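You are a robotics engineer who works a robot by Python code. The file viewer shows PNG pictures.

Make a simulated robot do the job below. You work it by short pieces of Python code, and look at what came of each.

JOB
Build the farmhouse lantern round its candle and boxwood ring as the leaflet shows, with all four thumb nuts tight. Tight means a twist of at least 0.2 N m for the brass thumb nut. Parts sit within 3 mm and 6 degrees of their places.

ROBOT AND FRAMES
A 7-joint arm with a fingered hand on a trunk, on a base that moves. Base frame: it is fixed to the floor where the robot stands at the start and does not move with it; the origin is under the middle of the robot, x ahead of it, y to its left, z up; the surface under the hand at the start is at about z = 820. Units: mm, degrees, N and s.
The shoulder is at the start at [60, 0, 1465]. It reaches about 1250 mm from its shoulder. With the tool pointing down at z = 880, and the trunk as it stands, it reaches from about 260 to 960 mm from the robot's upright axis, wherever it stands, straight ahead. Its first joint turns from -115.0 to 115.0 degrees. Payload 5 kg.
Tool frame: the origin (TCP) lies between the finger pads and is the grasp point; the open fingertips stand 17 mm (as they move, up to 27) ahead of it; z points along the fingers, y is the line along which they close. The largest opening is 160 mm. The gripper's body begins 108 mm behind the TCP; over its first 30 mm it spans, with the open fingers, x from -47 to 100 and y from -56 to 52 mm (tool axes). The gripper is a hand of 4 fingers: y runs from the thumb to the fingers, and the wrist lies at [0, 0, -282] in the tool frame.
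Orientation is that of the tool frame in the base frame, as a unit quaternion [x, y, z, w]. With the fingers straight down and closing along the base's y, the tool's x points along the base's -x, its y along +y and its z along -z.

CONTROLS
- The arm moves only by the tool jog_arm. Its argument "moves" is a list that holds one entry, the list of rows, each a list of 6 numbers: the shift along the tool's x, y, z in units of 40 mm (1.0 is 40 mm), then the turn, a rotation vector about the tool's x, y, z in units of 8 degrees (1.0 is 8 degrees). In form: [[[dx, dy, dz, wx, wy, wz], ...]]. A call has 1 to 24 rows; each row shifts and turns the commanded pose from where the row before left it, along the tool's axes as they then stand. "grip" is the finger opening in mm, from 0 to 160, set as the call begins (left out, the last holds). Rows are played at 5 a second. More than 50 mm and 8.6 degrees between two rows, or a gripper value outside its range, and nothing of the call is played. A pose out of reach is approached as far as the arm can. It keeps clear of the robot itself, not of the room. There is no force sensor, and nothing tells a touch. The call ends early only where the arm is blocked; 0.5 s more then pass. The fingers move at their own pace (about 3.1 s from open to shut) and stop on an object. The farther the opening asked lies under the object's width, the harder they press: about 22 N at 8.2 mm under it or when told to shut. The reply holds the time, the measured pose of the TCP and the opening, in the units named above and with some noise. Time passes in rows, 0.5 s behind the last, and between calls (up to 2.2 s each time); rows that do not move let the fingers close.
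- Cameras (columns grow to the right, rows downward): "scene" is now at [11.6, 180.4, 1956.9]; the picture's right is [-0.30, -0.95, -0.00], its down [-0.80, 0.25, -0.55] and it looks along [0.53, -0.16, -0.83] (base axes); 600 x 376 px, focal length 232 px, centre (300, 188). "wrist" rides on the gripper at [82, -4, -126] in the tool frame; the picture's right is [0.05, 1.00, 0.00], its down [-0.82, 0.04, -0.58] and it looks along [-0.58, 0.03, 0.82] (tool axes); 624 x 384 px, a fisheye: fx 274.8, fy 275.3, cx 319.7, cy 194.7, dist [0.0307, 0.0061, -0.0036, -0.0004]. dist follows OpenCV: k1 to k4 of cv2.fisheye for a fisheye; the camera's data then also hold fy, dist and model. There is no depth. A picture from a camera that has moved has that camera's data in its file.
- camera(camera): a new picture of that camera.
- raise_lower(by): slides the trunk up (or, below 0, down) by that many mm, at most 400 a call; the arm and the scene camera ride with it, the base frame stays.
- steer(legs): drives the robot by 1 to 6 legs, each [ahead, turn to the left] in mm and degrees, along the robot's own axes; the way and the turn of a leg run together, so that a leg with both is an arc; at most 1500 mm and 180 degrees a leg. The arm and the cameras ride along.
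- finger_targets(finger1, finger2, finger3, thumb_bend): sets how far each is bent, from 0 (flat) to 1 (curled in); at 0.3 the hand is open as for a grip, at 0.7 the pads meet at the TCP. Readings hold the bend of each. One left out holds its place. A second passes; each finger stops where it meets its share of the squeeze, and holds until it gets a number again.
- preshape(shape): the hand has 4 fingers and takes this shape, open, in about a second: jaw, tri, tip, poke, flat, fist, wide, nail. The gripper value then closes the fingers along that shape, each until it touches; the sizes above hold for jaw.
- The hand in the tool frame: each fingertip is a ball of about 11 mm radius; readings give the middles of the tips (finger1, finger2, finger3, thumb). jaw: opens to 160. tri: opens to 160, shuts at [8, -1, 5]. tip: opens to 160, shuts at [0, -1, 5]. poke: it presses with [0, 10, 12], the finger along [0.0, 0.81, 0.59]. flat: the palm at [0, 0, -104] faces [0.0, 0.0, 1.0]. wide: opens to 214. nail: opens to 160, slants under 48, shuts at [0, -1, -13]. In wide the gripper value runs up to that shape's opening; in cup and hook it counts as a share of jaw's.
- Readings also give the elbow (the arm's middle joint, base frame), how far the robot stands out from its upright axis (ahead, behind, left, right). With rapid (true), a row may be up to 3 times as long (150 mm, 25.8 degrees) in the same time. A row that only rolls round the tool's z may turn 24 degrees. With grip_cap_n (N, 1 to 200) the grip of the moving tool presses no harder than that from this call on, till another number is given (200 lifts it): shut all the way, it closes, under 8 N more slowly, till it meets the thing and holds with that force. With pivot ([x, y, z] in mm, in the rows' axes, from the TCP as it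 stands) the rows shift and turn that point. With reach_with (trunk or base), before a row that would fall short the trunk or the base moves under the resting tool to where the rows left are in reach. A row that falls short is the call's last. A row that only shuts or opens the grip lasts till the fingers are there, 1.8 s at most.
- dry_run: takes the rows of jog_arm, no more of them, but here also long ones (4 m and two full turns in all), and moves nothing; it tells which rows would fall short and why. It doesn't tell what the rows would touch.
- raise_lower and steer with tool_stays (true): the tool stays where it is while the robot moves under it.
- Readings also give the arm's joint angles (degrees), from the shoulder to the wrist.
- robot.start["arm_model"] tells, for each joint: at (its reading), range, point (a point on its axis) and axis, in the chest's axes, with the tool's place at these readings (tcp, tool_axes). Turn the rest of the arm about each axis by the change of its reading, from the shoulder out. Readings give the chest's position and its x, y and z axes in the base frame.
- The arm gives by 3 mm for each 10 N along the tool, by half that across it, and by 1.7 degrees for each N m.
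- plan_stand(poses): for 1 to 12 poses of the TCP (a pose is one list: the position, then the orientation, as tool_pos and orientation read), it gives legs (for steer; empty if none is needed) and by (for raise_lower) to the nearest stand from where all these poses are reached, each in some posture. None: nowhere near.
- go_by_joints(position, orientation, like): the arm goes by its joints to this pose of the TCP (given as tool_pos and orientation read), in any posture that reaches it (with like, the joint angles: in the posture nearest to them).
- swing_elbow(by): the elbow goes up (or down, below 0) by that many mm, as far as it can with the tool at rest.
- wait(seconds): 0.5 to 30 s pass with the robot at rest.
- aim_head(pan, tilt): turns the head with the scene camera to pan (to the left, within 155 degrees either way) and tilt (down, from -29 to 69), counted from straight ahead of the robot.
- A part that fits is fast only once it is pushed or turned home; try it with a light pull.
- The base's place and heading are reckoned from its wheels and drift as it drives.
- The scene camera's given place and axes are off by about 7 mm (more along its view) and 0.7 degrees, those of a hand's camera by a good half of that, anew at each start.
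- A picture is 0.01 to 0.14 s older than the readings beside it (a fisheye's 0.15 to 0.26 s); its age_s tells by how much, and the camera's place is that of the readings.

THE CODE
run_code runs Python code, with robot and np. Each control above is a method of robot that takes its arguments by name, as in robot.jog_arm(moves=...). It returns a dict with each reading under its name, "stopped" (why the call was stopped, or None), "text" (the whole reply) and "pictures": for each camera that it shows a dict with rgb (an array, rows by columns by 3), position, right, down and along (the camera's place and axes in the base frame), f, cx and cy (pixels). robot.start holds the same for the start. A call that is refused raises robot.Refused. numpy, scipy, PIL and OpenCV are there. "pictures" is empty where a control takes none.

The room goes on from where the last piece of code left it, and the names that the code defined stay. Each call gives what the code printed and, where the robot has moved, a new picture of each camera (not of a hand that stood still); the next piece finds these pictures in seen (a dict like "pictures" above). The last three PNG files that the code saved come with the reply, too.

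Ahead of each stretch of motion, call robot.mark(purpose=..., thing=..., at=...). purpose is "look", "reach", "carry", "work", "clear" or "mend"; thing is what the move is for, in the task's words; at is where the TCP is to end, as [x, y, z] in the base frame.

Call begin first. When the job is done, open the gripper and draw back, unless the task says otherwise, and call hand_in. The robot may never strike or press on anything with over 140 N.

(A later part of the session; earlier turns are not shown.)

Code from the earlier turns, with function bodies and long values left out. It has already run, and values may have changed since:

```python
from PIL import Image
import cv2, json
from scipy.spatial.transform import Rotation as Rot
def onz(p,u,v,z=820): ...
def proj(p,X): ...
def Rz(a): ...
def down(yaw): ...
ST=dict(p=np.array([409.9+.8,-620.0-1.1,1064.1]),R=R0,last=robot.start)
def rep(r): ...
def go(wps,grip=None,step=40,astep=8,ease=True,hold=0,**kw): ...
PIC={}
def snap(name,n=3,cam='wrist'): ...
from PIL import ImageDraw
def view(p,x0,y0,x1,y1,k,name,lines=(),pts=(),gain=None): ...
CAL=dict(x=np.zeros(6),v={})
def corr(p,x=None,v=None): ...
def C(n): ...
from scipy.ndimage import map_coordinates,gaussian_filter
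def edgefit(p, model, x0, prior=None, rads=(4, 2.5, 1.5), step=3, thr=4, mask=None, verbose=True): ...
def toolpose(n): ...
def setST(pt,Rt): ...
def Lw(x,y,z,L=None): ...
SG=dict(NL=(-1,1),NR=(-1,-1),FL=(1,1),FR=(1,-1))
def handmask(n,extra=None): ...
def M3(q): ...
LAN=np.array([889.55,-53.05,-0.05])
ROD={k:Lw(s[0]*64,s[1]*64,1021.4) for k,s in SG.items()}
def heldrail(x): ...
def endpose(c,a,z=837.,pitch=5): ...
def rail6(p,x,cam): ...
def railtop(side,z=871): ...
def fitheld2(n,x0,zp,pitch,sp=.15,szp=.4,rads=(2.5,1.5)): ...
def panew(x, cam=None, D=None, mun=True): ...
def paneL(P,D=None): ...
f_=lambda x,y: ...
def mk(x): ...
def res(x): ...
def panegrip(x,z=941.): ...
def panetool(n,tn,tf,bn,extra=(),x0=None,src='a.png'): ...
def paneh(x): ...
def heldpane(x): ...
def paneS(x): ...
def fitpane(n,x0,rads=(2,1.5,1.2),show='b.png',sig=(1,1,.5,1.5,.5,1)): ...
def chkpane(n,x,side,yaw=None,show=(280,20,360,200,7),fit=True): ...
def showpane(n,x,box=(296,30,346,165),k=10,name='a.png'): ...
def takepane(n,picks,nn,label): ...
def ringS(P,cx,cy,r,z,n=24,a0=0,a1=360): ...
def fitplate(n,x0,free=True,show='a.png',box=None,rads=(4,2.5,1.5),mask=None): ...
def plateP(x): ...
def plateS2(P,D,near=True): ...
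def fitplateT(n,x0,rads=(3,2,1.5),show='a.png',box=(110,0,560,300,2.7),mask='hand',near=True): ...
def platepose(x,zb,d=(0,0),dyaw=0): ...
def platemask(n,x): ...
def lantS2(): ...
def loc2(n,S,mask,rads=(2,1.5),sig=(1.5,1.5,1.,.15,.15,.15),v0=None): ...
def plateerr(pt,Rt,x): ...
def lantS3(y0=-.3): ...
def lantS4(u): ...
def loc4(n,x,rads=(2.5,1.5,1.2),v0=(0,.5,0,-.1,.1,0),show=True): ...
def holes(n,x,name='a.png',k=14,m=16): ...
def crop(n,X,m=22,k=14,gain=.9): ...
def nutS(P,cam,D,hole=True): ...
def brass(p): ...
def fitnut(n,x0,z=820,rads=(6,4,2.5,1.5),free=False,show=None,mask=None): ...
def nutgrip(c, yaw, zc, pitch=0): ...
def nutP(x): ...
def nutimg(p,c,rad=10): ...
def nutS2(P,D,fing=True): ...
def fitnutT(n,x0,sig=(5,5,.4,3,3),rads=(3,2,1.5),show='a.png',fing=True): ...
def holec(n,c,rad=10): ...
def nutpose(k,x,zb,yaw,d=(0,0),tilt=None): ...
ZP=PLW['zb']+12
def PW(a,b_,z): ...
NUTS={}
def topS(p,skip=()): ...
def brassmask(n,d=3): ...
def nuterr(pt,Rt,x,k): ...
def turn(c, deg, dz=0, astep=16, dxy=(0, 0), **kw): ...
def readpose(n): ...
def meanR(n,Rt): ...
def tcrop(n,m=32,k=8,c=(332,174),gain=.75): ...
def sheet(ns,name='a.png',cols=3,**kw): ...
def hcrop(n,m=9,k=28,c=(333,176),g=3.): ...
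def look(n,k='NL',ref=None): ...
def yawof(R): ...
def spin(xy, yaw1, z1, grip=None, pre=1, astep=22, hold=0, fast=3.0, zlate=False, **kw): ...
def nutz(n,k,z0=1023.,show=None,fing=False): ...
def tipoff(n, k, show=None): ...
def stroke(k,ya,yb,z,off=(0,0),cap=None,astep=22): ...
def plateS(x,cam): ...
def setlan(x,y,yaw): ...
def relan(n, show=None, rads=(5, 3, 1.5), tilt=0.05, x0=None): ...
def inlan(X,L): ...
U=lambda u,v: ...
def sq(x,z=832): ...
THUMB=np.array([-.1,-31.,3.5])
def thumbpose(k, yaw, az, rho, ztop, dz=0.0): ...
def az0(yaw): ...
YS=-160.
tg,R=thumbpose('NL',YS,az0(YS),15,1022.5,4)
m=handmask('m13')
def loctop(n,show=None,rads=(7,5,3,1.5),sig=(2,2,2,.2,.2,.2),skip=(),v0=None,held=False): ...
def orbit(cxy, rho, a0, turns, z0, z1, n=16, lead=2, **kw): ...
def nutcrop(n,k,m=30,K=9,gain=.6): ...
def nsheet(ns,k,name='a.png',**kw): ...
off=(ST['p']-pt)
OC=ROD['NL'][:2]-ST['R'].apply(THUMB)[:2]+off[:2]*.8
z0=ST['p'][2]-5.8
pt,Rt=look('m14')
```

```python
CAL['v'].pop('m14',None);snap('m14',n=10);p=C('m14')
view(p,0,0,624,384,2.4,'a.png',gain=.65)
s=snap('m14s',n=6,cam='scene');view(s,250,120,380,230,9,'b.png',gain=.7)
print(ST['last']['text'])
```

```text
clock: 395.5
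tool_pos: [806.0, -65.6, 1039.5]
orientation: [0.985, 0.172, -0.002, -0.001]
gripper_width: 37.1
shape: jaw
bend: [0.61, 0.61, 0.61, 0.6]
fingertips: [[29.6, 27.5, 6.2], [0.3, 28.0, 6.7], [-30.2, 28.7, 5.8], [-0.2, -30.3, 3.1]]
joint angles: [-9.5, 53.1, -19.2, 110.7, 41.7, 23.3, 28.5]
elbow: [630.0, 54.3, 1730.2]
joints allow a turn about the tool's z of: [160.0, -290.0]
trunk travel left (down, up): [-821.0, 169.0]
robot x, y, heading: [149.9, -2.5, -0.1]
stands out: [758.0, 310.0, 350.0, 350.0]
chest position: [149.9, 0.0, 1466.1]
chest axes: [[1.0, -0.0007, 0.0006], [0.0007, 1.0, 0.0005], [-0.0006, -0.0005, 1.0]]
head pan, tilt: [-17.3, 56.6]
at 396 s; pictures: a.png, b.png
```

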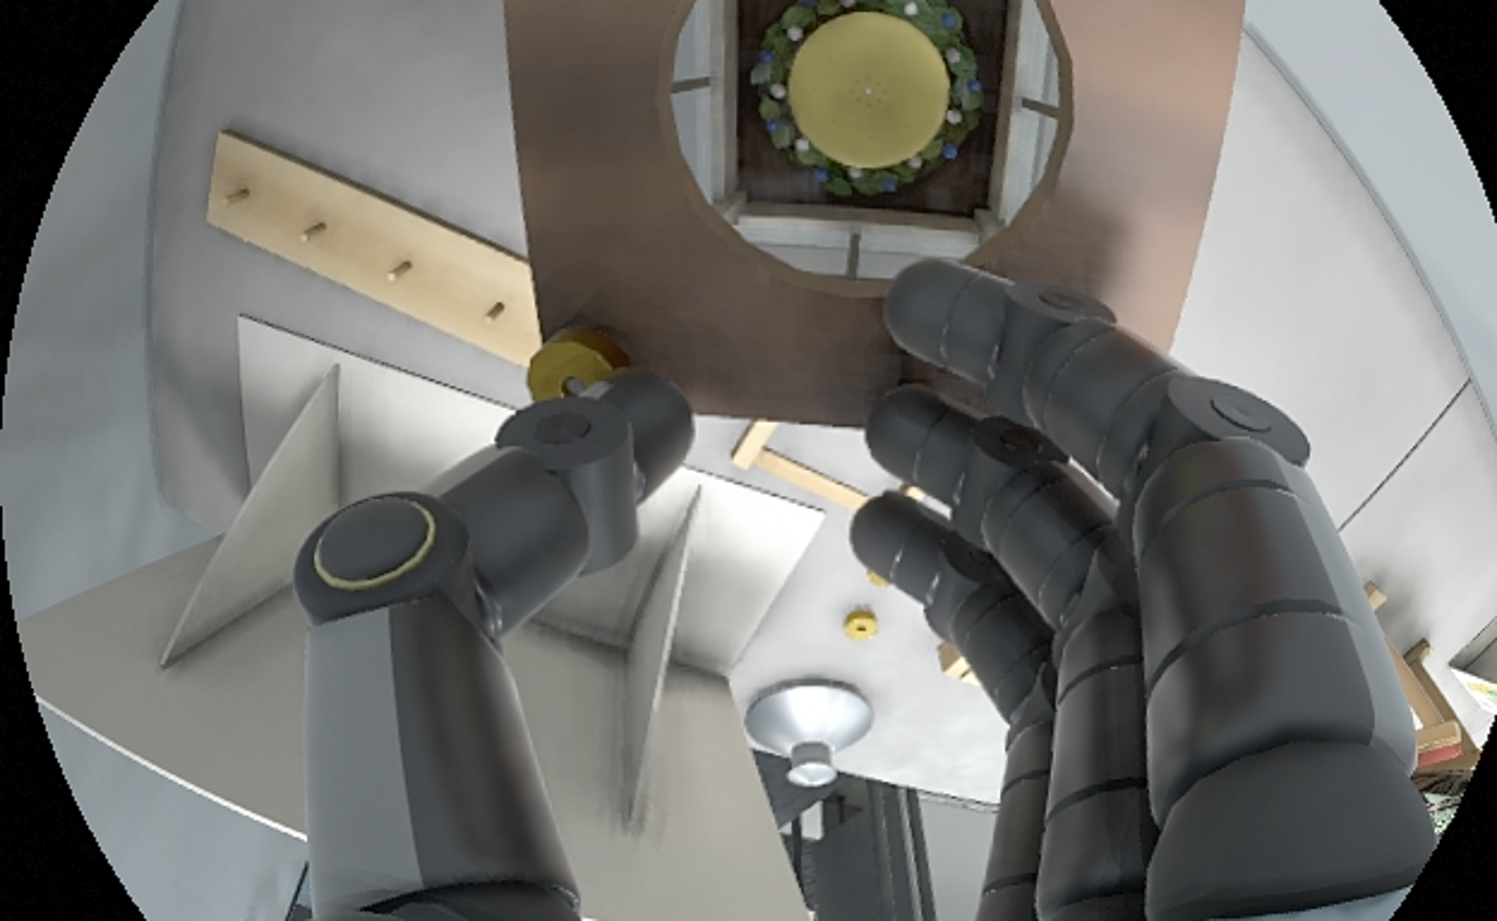

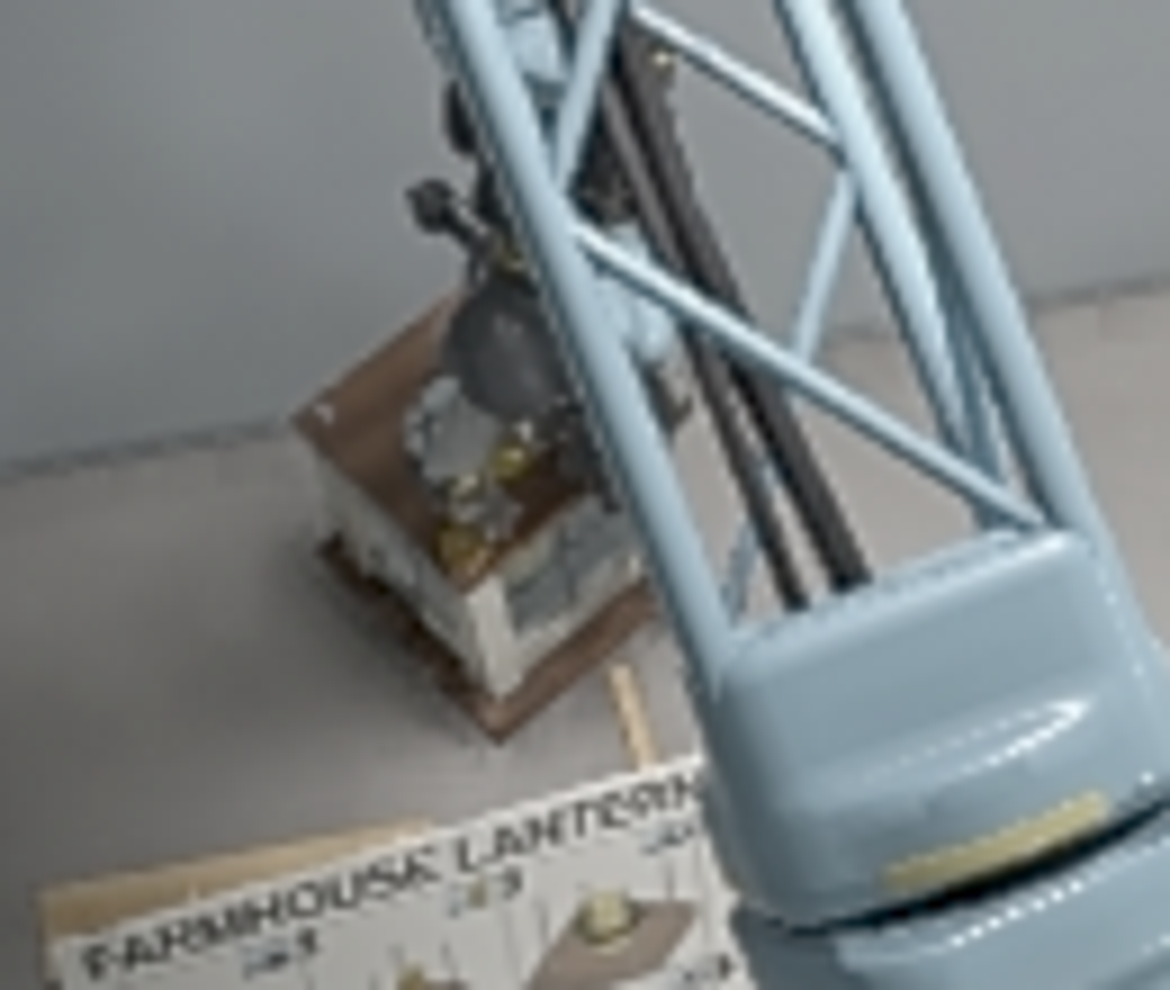

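```python
def relan6(n,x0,show=None,rads=(8,5,3,1.5),nutmask=True):
    CAL['v'].pop(n,None);p=C(n);x0=np.array(x0,float);m=handmask(n);mm=np.zeros((384,624),np.uint8)
    Rr=Rz(x0[2])*Rot.from_rotvec([x0[4],x0[5],0],degrees=True);cam=Rr.inv().apply(p['position']-np.r_[x0[:2],ZP+x0[3]]);P=plateS(x0,cam)[1]
    for k in NUTS:
        X=P(64*SG[k][0],64*SG[k][1],20);u,v=proj(p,X)[0];cv2.circle(mm,(int(u),int(v)),int(275*16/np.linalg.norm(p['position']-X))+3,1,-1)
    x,L=edgefit(p,lambda x:plateS(x,cam)[0],x0,rads=rads,step=1.5,thr=4,mask=m|(mm>0),prior=lambda x:(x-x0)/np.array([20,20,20,10,10,10]))
    P=plateS(x,cam)[1]
    if show:view(p,0,0,624,384,2.4,show,gain=.7,lines=L,pts=[P(a,b,25.8) for a in(-64,64) for b in(-64,64)])
    return x,P
best=None
def rock(th,hb=90):
    piv=np.r_[Lw(0,hb,820)];ax=Rz(LAN[2]).apply([1,0,0]);Q=Rot.from_rotvec(-ax*th,degrees=True);o=piv+Q.apply(np.r_[LAN[:2],ZP]-piv);return np.r_[o[:2],LAN[2],o[2]-ZP,-th,0]
for th in(7,8,9,10,11):
    x0=rock(th);P=plateS(x0,[0,0,100])[1];print(th,x0.round(1),(proj(p,[P(-64,64,25.8),P(40,79,12),P(0,-79,12),P(-79,0,12)])*2.4).round(0).tolist())
x,P=relan6('m14',rock(9),show='a.png')
pt,Rt=toolpose('m14');print('thumb',pt+Rt.apply([-.2,-30.3,3.1]),'rod tip',P(-64,64,25.8),'base centre',P(0,0,12-187.6),'corners',[P(a,b,12-187.6).round(1) for a in(-90,90) for b in(-90,90)])
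```

```text
7 [881.6 -60.2  20.1   9.6  -7.    0. ] [[602.0, 363.0], [546.0, -96.0], [1245.0, 162.0], [868.0, 416.0]]
8 [880.4 -57.   20.1  10.7  -8.    0. ] [[588.0, 362.0], [532.0, -94.0], [1240.0, 161.0], [856.0, 417.0]]
9 [879.2 -53.7  20.1  11.8  -9.    0. ] [[573.0, 362.0], [518.0, -92.0], [1234.0, 159.0], [842.0, 419.0]]
10 [878.  -50.4  20.1  12.8 -10.    0. ] [[559.0, 361.0], [504.0, -90.0], [1227.0, 158.0], [829.0, 420.0]]
11 [876.8 -47.2  20.1  13.7 -11.    0. ] [[545.0, 361.0], [491.0, -88.0], [1220.0, 156.0], [815.0, 422.0]]
fit [874.81, -52.04, 22.11, 10.8, -8.67, -0.22] sd [0.09, 0.11, 0.06, 0.04, 0.16, 0.1] n 265 med 0.1
thumb [ 795.3  -36.2 1038.3] rod tip [ 790.9  -15.6 1022.2] base centre [886.1 -78.  833. ] corners [array([ 836.2, -194.3,  846.2]), array([769.3, -29.4, 819. ]), array([1003. , -126.5,  846.9]), array([936. ,  38.4, 819.7])]
at 396 s; pictures: a.png
```

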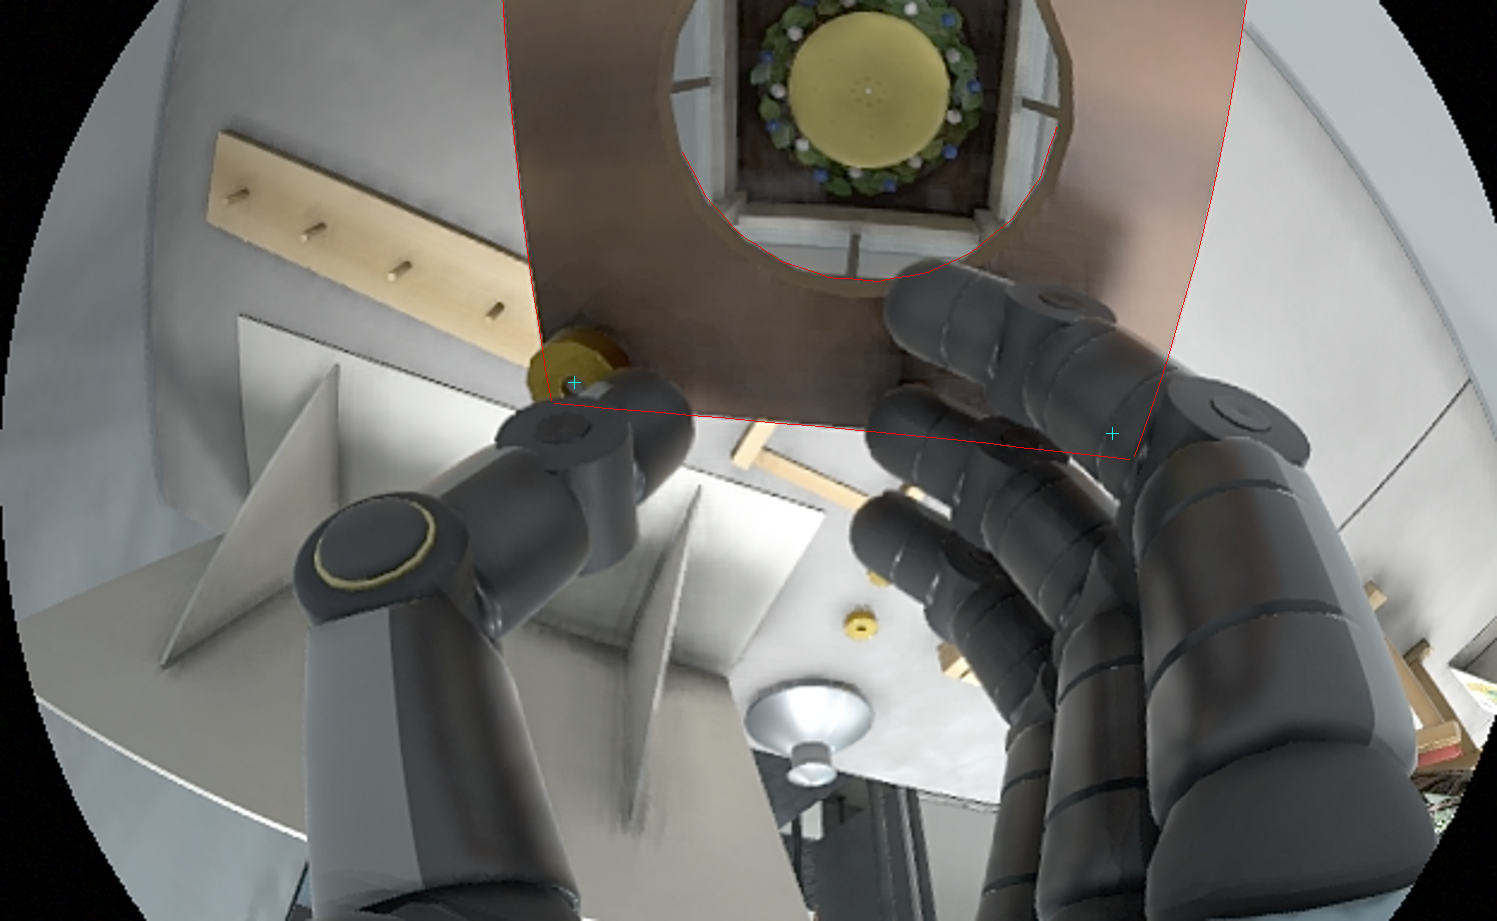

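```python
d=Rz(22).apply([0,-1,0]);tg=ST['p']+25*d+[0,0,0.3]
robot.mark(purpose='mend',thing='farmhouse lantern',at=[float(v) for v in tg])
go([(tg,None)],step=3)
snap('m15',n=6);x0=rock(2);x0[:3]+=[-3,1,2];x,P=relan6('m15',x0,show='a.png',rads=(12,8,5,3,1.5))
pt,Rt=toolpose('m15');th=pt+Rt.apply(ST['last']['fingertips'][3]);print(ST['last']['fingertips'],'thumb',th,'rod tip',P(-64,64,25.8),th-P(-64,64,25.8))
```

```text
t 398.5 pos [817.3, -87.9, 1038.0] err [ 0.9 -3.2  1.7] rot err [-0.   0.1 -0.2] w 35.3 q [-7.7, 54.0, -19.7, 108.9, 40.9, 24.3, 27.8] stop None
fit [884.95, -77.67, 21.97, 1.32, 0.33, -0.09] sd [0.09, 0.07, 0.06, 0.06, 0.13, 0.11] n 279 med 0.09
[[29.6, 27.5, 6.2], [0.3, 28.0, 6.7], [-30.2, 28.7, 5.8], [-0.5, -29.5, 3.7]] thumb [ 804.5  -59.4 1034.9] rod tip [ 801.7  -42.3 1023. ] [  2.8 -17.   11.9]
at 399 s; pictures: scene, wrist, a.png
```

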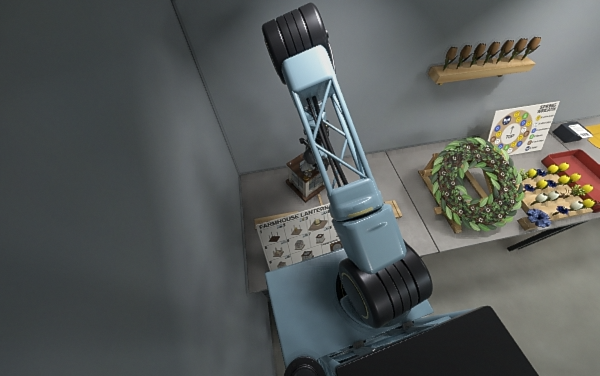

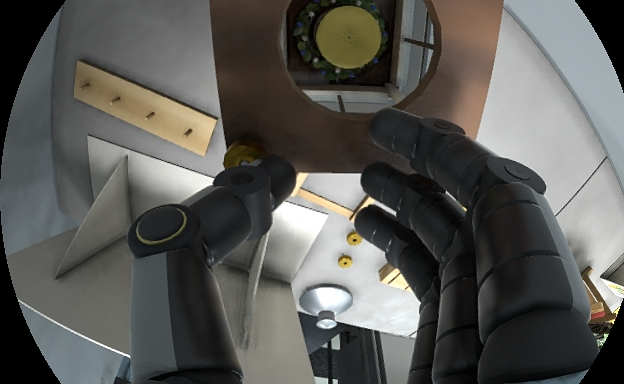

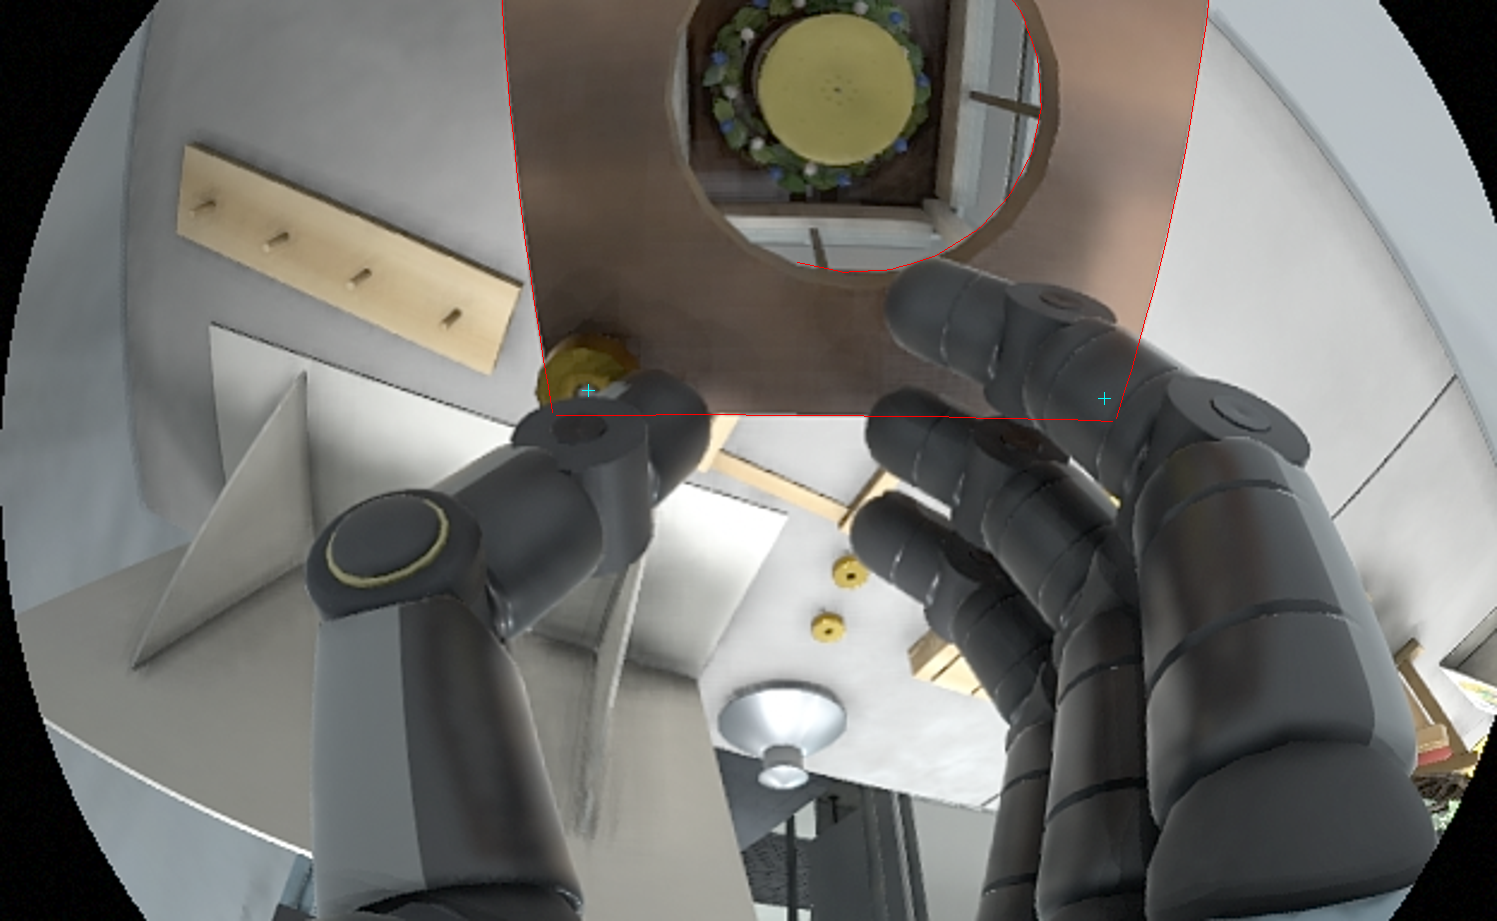

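```python
setlan(*x[:3]);print(ROD)
tg=np.r_[ROD['NL'][:2],1050.]
robot.mark(purpose='reach',thing='brass thumb nut',at=[float(v) for v in tg])
go([(ST['p']+[0,0,5],None),(ST['p']+[-1,3,18],None)],step=5,ease=False)
spin(ROD['NL'][:2],120,1050,pre=0,astep=20,fast=1.5,grip=40)
snap('m16',n=6);x=relan('m16',show='b.png');setlan(*x[:3]);pt,Rt=look('m16');tipoff('m16','NL');nsheet(['m16'],'NL',K=14)
```

```text
{'NL': array([ 801.7,  -42.3, 1021.4]), 'NR': array([ 849.5, -161. , 1021.4]), 'FL': array([ 920.4,    5.6, 1021.4]), 'FR': array([ 968.2, -113.1, 1021.4])}
t 399.8 pos [814.4, -79.3, 1052.1] err [-1.   2.4 -2.2] rot err [-0.1  0.1 -0.2] w 35.4 q [-9.1, 52.5, -20.5, 109.8, 40.4, 25.0, 28.9] stop None
t 403.3 pos [799.8, -40.7, 1048.4] err [-1.9  1.6 -1.6] rot err [-0.1  0.1 -0.3] w 37.9 q [30.7, 56.3, 33.3, 112.2, -61.2, 31.6, -163.1] stop None
  elbow [596.9, -203.9, 1712.8] tips [[30.6, 30.5, 6.2], [-0.5, 30.5, 6.2], [-30.0, 30.1, 6.0], [0.5, -33.1, 4.7]]
fit [882.87, -76.91, 21.2, -0.2, -0.07, 0.04] sd [0.05, 0.06, 0.04, 0.07, 0.07, 0.06] n 335 med 0.1
fit [-0.06, -0.17, 0.16, 0.19, -0.05, -0.01] sd [0.12, 0.14, 0.2, 0.09, 0.1, 0.04] n 362 med 0.12
m16 [800.27, -40.65, 1048.69] lean [ 0.1 -0.3] yaw 119.81 rod tip in tool [-0.19, 0.11, 27.29] cmd-act [1.38, -1.62, 1.31]
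  tip-hole px [-0.1 -0.6] hole rows (np.float64(9.875), np.float64(19.25)) tip rows (np.float64(11.25), np.float64(16.5))
at 403 s; pictures: scene, wrist, b.png, a.png
```

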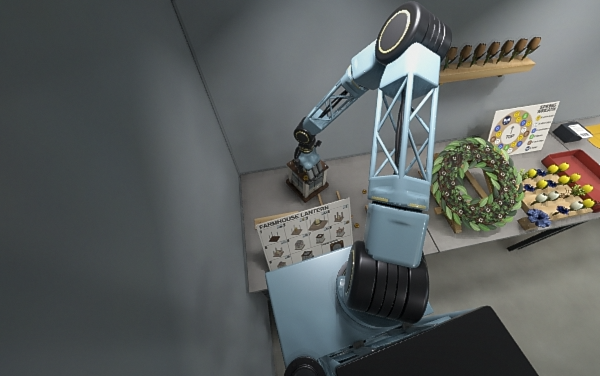

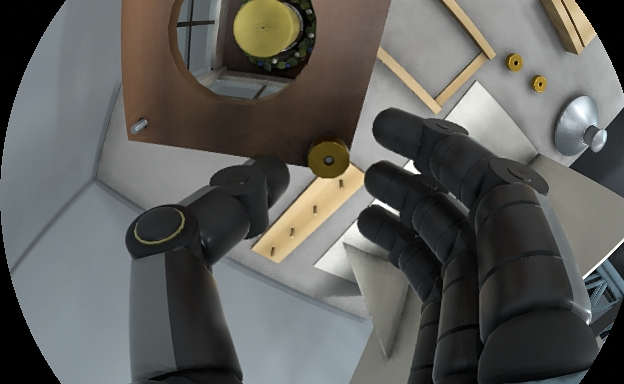

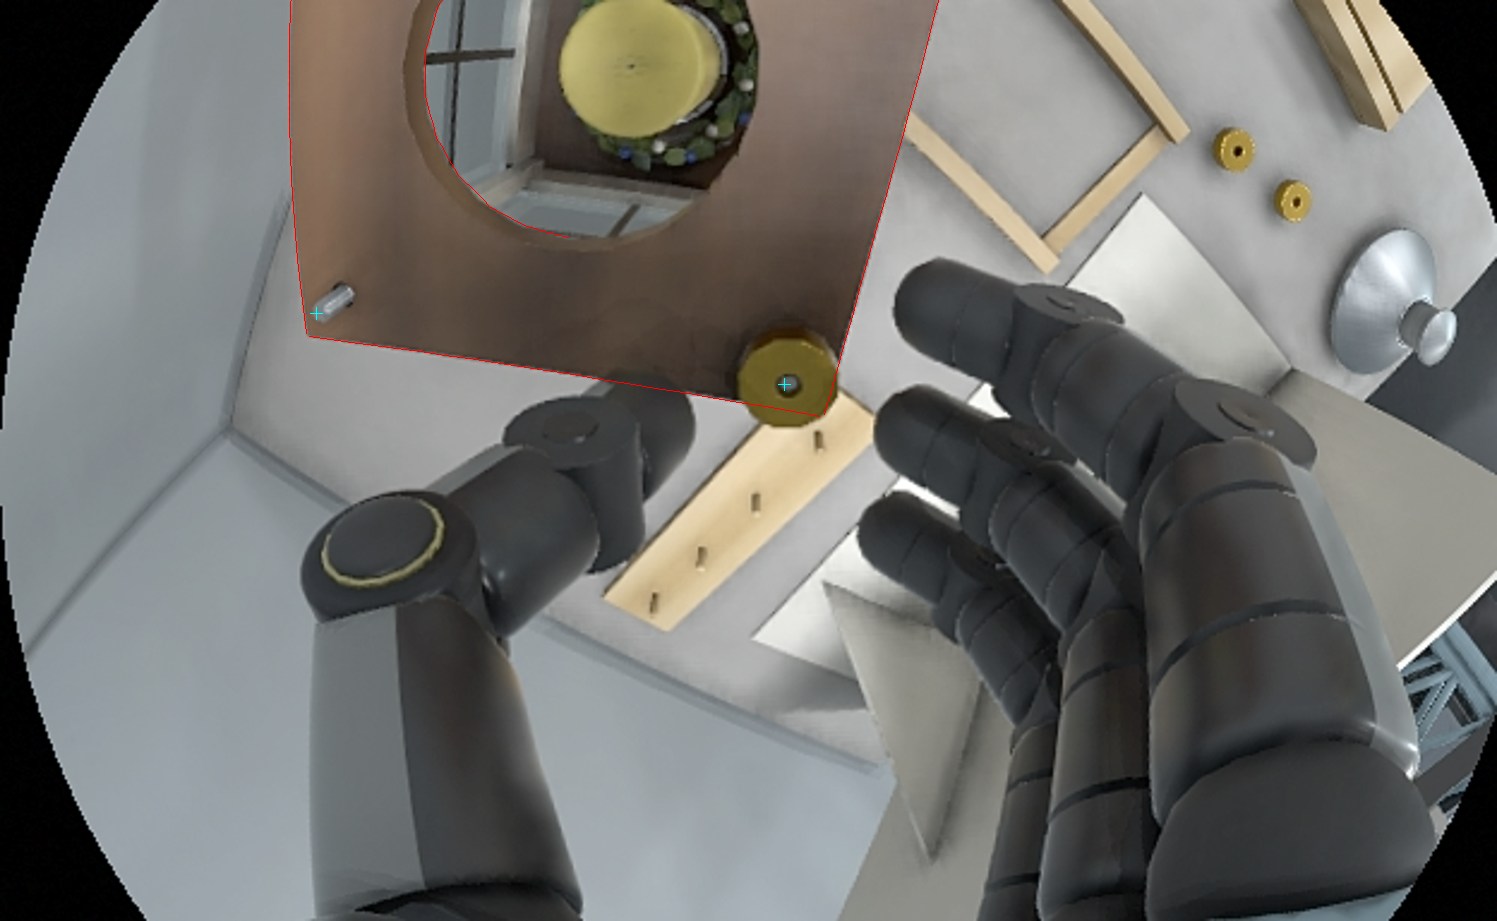

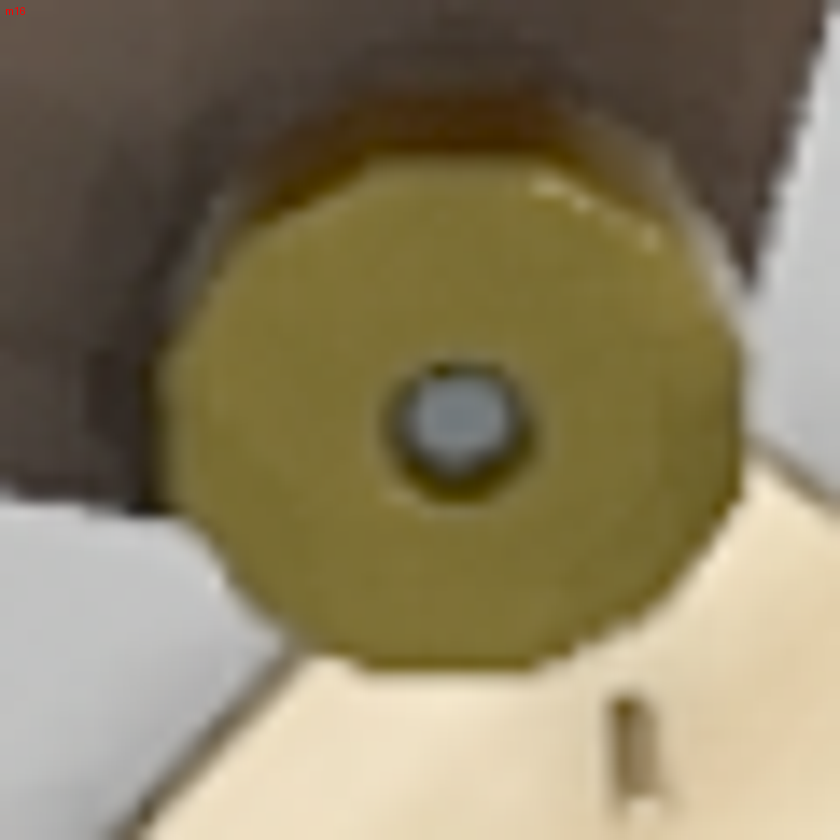

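```python
def rodfix(n,k):
    # where the rod's tip really is, sideways, from the grey tip's middle in the picture
    p=C(n);u0,v0=np.round(proj(p,ROD[k])[0]).astype(int);K=8;m=10;a=p['rgb'].astype(float)
    b=cv2.resize(a[v0-m:v0+m+1,u0-m:u0+m+1],None,fx=K,fy=K,interpolation=cv2.INTER_CUBIC);yy,xx=np.mgrid[:b.shape[0],:b.shape[1]];d=np.hypot(xx-(m+.5)*K,yy-(m+.5)*K)/K
    Bc=b[...,2];Bm=np.median(Bc[(d>8.5)&(d<10.5)]);Bt=np.percentile(Bc[d<8],96);tip=(Bc>Bm+.55*(Bt-Bm))&(d<8)
    u,v=(xx[tip].mean()+.5)/K-.5+u0-m,(yy[tip].mean()+.5)/K-.5+v0-m;return onz(p,u,v,ROD[k][2]),Bt-Bm
def check(n,k):
    snap(n,n=5);x=relan(n);mv=x[:3]-LAN;print('  lantern',x[:3].round(2),'change',mv.round(2));setlan(*x[:3])
    pt,Rt=toolpose(n);pt=pt-[0,0,x[3]];X,q=rodfix(n,k);e=Rt.inv().apply(X-pt);print('  hand z %.2f (cmd %.2f) rod in tool'%(pt[2],ST['p'][2]),e.round(2),'rod-model',(X-ROD[k])[:2].round(2),'contrast',round(q));tipoff(n,k)
    return pt,Rt,X,x
X,q=rodfix('m16','NL');print(X,q)
tg=np.r_[ST['p'][:2]+(X-pt)[:2]*.8,1029.3]
robot.mark(purpose='reach',thing='brass thumb nut',at=[float(v) for v in tg])
go([(tg,None)],step=8)
pt,Rt,X,x=check('m17','NL');nsheet(['m16','m17'],'NL',m=40)
```

```text
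[ 799.3  -41.4 1021.4] 59.22143257781863
t 404.6 pos [800.1, -40.6, 1026.6] err [-0.8  2.3 -2.7] rot err [-0.1  0.1 -0.3] w 37.9 q [29.5, 58.1, 31.5, 111.5, -62.9, 30.0, -161.8] stop None
fit [884.31, -76.61, 21.19, -1.36, -0.14, 0.48] sd [0.09, 0.08, 0.05, 0.11, 0.09, 0.14] n 314 med 0.12
  lantern [884.3 -76.6  21.2] change [ 1.4  0.3 -0. ]
  hand z 1028.34 (cmd 1029.30) rod in tool [ 1.2 -0.1  6.9] rod-model [-0.2 -1.7] contrast 49
  tip-hole px [-0.1 -0.7] hole rows (np.float64(8.0), np.float64(18.0)) tip rows (np.float64(9.5), np.float64(15.25))
at 405 s; pictures: scene, wrist, a.png
```

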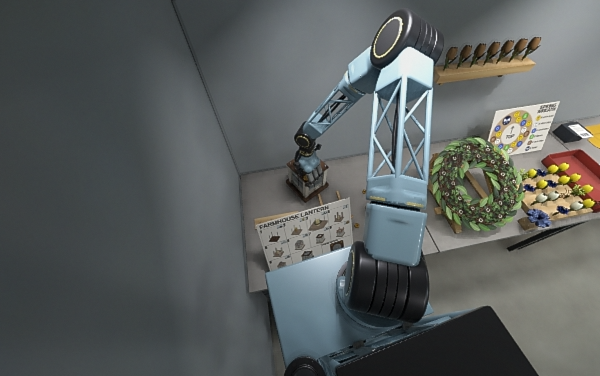

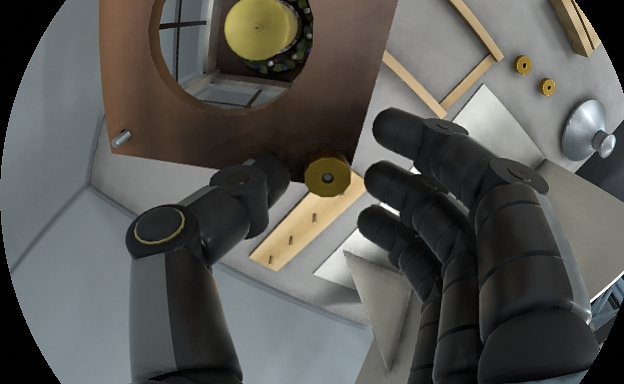

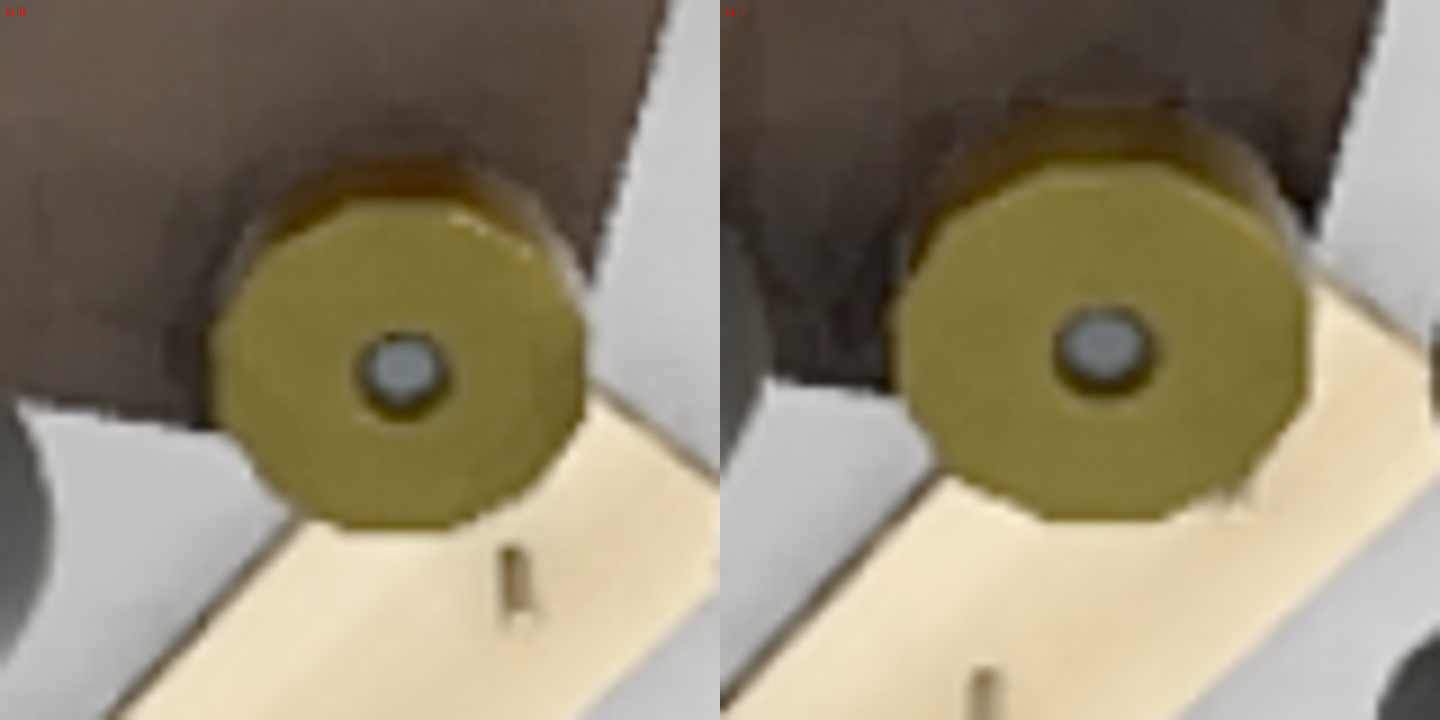

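```python
def rodfix(n,k,dz=0.):
    p=C(n);X0=ROD[k]+[0,0,dz];u0,v0=np.round(proj(p,X0)[0]).astype(int);K=8;m=10;a=p['rgb'].astype(float)
    b=cv2.resize(a[v0-m:v0+m+1,u0-m:u0+m+1],None,fx=K,fy=K,interpolation=cv2.INTER_CUBIC);yy,xx=np.mgrid[:b.shape[0],:b.shape[1]];d=np.hypot(xx-(m+.5)*K,yy-(m+.5)*K)/K
    Bc=b[...,2];Bm=np.median(Bc[(d>8.5)&(d<10.5)]);Bt=np.percentile(Bc[d<8],96);tip=(Bc>Bm+.55*(Bt-Bm))&(d<8)
    u,v=(xx[tip].mean()+.5)/K-.5+u0-m,(yy[tip].mean()+.5)/K-.5+v0-m;return onz(p,u,v,X0[2])-[0,0,dz],Bt-Bm
def check(n,k,show=None):
    snap(n,n=5);x=relan(n,show=show);mv=x[:3]-LAN;print('  lantern',x[:3].round(2),'change',mv.round(2));setlan(*x[:3])
    pt,Rt=toolpose(n);pt=pt-[0,0,x[3]];X,q=rodfix(n,k,x[3]);e=Rt.inv().apply(X-pt);print('  hand z %.2f (cmd %.2f) rod in tool'%(pt[2],ST['p'][2]),e.round(2),'rod-model',(X-ROD[k])[:2].round(2),'contrast',round(q));tipoff(n,k)
    return pt,Rt,X,x
robot.mark(purpose='work',thing='brass thumb nut',at=[float(v) for v in ST['p']])
spin(ST['p'][:2].copy(),-235,1028.8,grip=10,pre=1,zlate=True,astep=16.5,grip_cap_n=10)
pt,Rt,X,x=check('m18','NL');nsheet(['m17','m18'],'NL',m=40)
```

```text
t 410.2 pos [801.2, -40.4, 1026.0] err [ 0.3  2.5 -2.8] rot err [ 0.2 -0.1 -0.7] w 16.4 q [-22.8, 58.7, -33.1, 111.5, 64.9, 31.2, 88.3] stop None
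  elbow [632.1, 152.4, 1693.5] tips [[29.9, 14.8, 5.6], [-0.6, 22.0, 7.4], [-30.5, 15.2, 5.6], [0.3, -19.6, 3.9]]
fit [889.64, -71.91, 17.88, -14.91, 0.02, 0.01] sd [0.11, 0.14, 0.06, 0.19, 0.05, 0.05] n 212 med 0.07
  lantern [889.6 -71.9  17.9] change [ 5.3  4.7 -3.3]
  hand z 1040.72 (cmd 1028.80) rod in tool [ -4.7 -14.3  19.4] rod-model [1.8 1.5] contrast 11
  tip-hole px [0.2 4.4] hole rows (np.float64(4.625), np.float64(24.125)) tip rows (np.float64(10.125), np.float64(24.125))
at 410 s; pictures: scene, wrist, a.png
```

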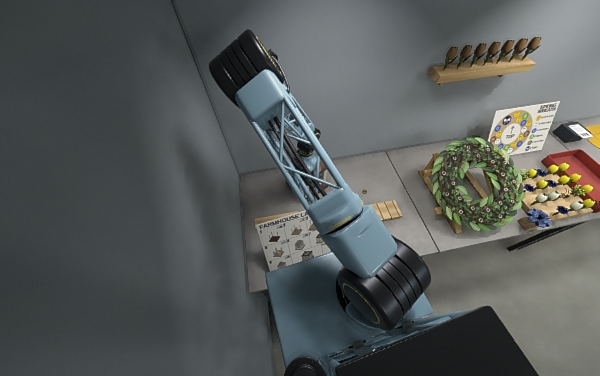

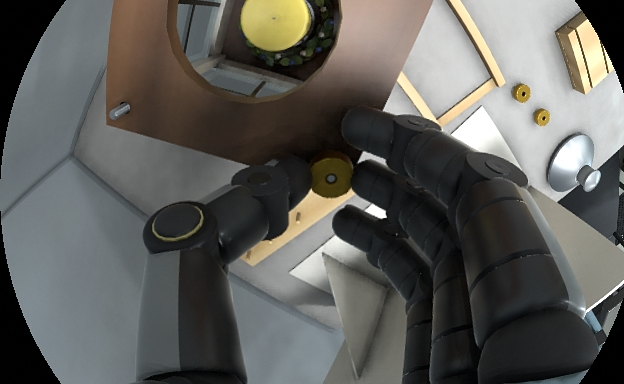

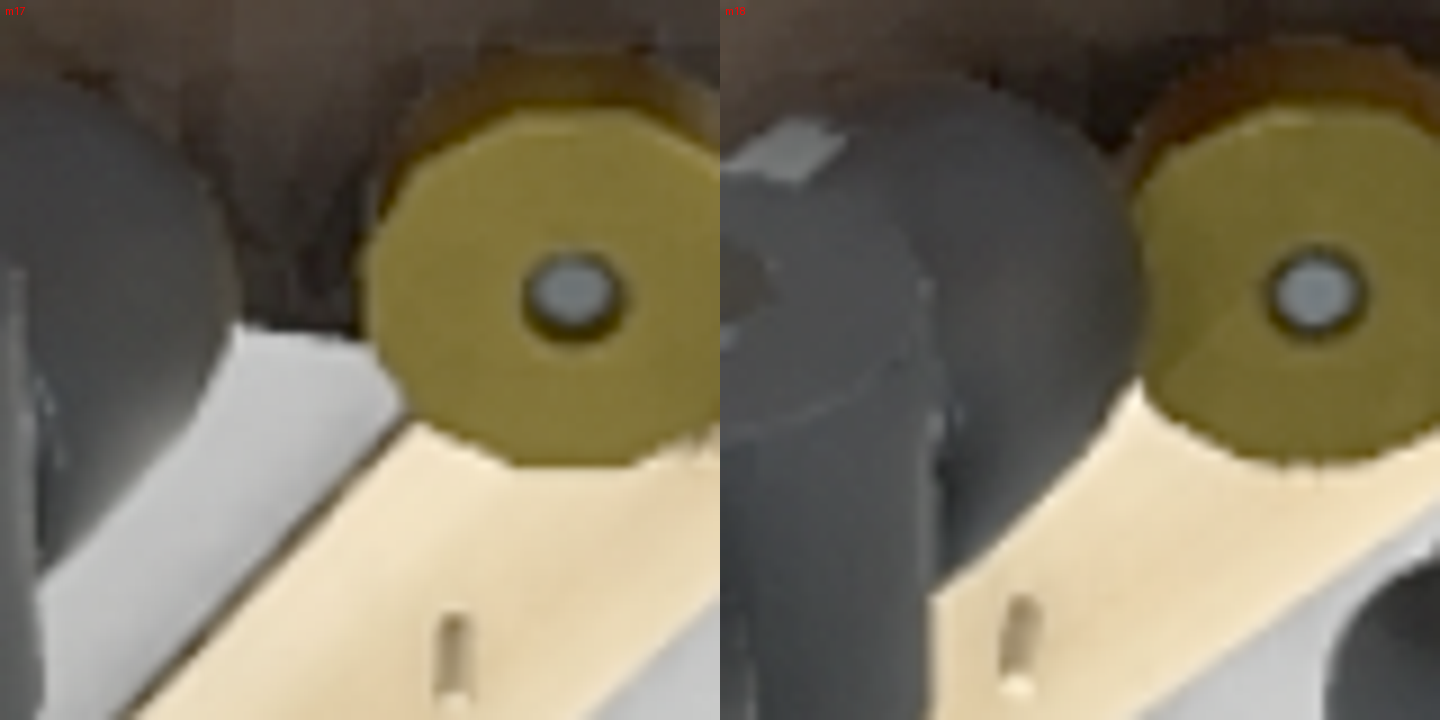

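```python
def score(n,x,cam,m):
    p=corr(PIC[n]);G=PIC[n].setdefault('grad',None)
    if G is None:
        g=gaussian_filter(p['rgb'].astype(float)**.6,(1,1,0));G=np.sqrt((np.gradient(g,axis=0)**2+np.gradient(g,axis=1)**2).sum(2));G=gaussian_filter(np.minimum(G,1.5),1.);PIC[n]['grad']=G
    S=plateS(x,cam)[0];X=np.vstack([np.linspace(a,b,5 if np.linalg.norm(a-b)>20 else 2,endpoint=False) for a,b in S]);uv=np.round(proj(p,X)).astype(int)
    ok=(uv[:,0]>2)&(uv[:,0]<621)&(uv[:,1]>2)&(uv[:,1]<381);uv=uv[ok];return (G[uv[:,1],uv[:,0]]*~m[uv[:,1],uv[:,0]]).sum()
def relan(n,show=None,rads=(4,2.5,1.5),tilt=.3,x0=None,piv=None):
    CAL['v'].pop(n,None);p=C(n);L0=np.array(LAN if x0 is None else x0,float);m=handmask(n);mm=np.zeros((384,624),np.uint8)
    for k,z in NUTS.items():
        u,v=proj(p,np.r_[ROD[k][:2],z+5])[0];d=np.linalg.norm(p['position']-ROD[k]);cv2.circle(mm,(int(u),int(v)),int(275*15/d)+3,1,-1)
    m=m|(mm>0);cam=Rz(-L0[2]).apply(p['position']-np.r_[L0[:2],ZP]);c=PIC[n]['cp'][:2] if piv is None else piv
    mk=lambda a,dx,dy:np.r_[c+Rz(a).apply(np.r_[L0[:2]-c,0])[:2]+[dx,dy],L0[2]+a,0,0,0]
    cand=[mk(a,dx,dy) for a in np.arange(-8,8.1,1) for dx in(-4,-2,0,2,4) for dy in(-4,-2,0,2,4)]
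    x0=max(cand,key=lambda x:score(n,x,cam,m))
    x,L=edgefit(p,lambda x:plateS(x,cam)[0],x0,rads=rads,step=1.5,thr=4,mask=m,prior=lambda x:(x-x0)/np.array([10,10,10,1.5,tilt,tilt]))
    P=plateS(x,cam)[1]
    if show:view(p,0,0,624,384,2.4,show,gain=.75,lines=L,pts=[P(a,b,25.8) for a in(-64,64) for b in(-64,64)])
    return x
setlan(884.3,-76.6,21.2)
pt,Rt,X,x=check('m18','NL',show='a.png')
```

```text
fit [881.89, -82.96, 17.82, -1.23, -0.27, 0.12] sd [0.09, 0.08, 0.06, 0.1, 0.1, 0.12] n 311 med 0.12
  lantern [881.9 -83.   17.8] change [-2.4 -6.4 -3.4]
  hand z 1027.04 (cmd 1028.80) rod in tool [0.5 1.8 5.6] rod-model [-0.8 -1. ] contrast 64
  tip-hole px [-0.1 -0. ] hole rows (np.float64(7.5), np.float64(17.625)) tip rows (np.float64(9.375), np.float64(15.875))
at 410 s; pictures: a.png
```

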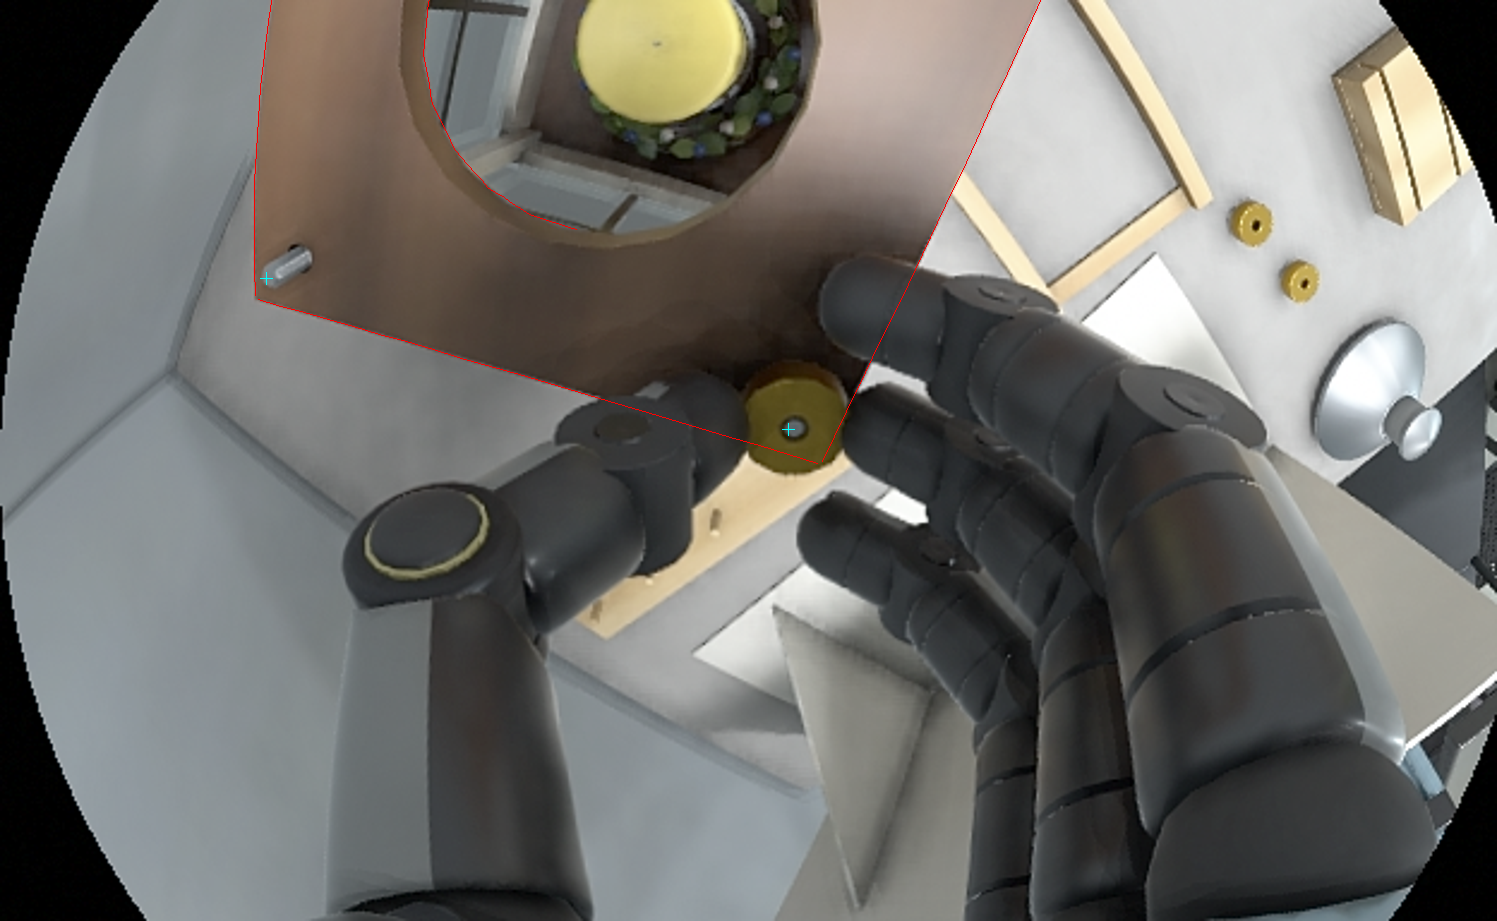

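```python
def nutpix(n,X):
    p=corr(PIC[n]);u0,v0=np.round(proj(p,X)[0]).astype(int);m=22;a=p['rgb'][max(v0-m,0):v0+m,max(u0-m,0):u0+m].astype(float)
    M=((a[...,0]-a[...,2])>.5*a[...,0])&(a[...,1]>.6*a[...,0])&(a[...,0]>60);from scipy import ndimage as ni
    M=ni.binary_fill_holes(M);lab,nl=ni.label(M)
    if not nl:return None
    cs=np.array([ni.center_of_mass(lab==i+1)[::-1] for i in range(nl)])+[max(u0-m,0),max(v0-m,0)];ar=ni.sum(M,lab,range(1,nl+1));ok=ar>40
    if not ok.any():return None
    c=cs[ok][np.argmin(np.linalg.norm(cs[ok]-[u0,v0],axis=1))];return onz(p,c[0],c[1],825)
for n in('m10','m11','m13','m14','m15','m16','m17','m18'):
    o=[nutpix(n,np.r_[c,825]) for c in([611,-232],[552,-244])];t=PIC[n]['tp']
    print(n,round(yawof(PIC[n]['cR'])),[None if q is None else (q[:2].round(1).tolist(),round(float(np.degrees(np.arctan2(*(q-t)[[1,0]])-np.arctan2(*(np.r_[c,0]-t)[[1,0]]))),2)) for q,c in zip(o,([611,-232],[552,-244]))])
```

```text
Traceback (most recent call last):
  File "code220", line 10, in <module>
    o=[nutpix(n,np.r_[c,825]) for c in([611,-232],[552,-244])];t=PIC[n]['tp']
                                                                 ~~~~~~^^^^^^
KeyError: 'tp'
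at 410 s; pictures: none, as the robot has not moved
```

```python
for n in('m10','m11','m13','m14','m15','m16','m17','m18'):
    o=[nutpix(n,np.r_[c,825]) for c in([611,-232],[552,-244])];t=PIC[n]['cp']
    print(n,round(yawof(PIC[n]['cR'])),round(yawof(readpose(n)[1]),2),[None if q is None else (q[:2].round(1).tolist(),round(float(np.degrees(np.arctan2(*(q-t)[[1,0]])-np.arctan2(*(np.r_[c,0]-t)[[1,0]]))),2)) for q,c in zip(o,([611,-232],[552,-244]))])
```

```text
m10 140 139.34 [([609.8, -234.6], 0.15), ([551.5, -245.3], 0.09)]
m11 125 124.48 [([603.5, -226.0], -1.7), ([544.7, -235.2], -1.76)]
m13 -160 -159.99 [None, ([551.6, -245.2], 0.14)]
m14 -160 -160.04 [None, ([551.4, -244.8], 0.05)]
m15 -160 -160.24 [([607.3, -233.2], -0.25), ([549.8, -245.1], -0.04)]
m16 120 119.82 [([609.0, -232.5], -0.22), ([550.3, -244.2], -0.17)]
m17 120 119.76 [([610.5, -232.7], 0.02), ([551.9, -244.4], 0.04)]
m18 125 124.65 [([599.5, -222.7], -3.13), ([540.3, -231.2], -3.1)]
at 410 s; pictures: none, as the robot has not moved
```

```python
for i in range(4):
    r=robot.camera(camera='wrist');pp=r['pictures']['wrist'];PIC['tmp']=dict(pp,cp=ST['p'].copy(),cR=ST['R']);q=nutpix('tmp',np.r_[611,-232,825])
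    print({k:v for k,v in r.items() if k not in('pictures',)},{k:v for k,v in pp.items() if k in('age_s',)},q)
```

```text
{'stopped': None, 'text': 'taken', 'taken': ''} {'age_s': 0.189} [ 599.5 -222.6  825. ]
{'stopped': None, 'text': 'taken', 'taken': ''} {'age_s': 0.189} [ 599.6 -222.7  825. ]
{'stopped': None, 'text': 'taken', 'taken': ''} {'age_s': 0.189} [ 599.5 -222.6  825. ]
{'stopped': None, 'text': 'taken', 'taken': ''} {'age_s': 0.189} [ 599.6 -222.6  825. ]
at 410 s; pictures: none, as the robot has not moved
```

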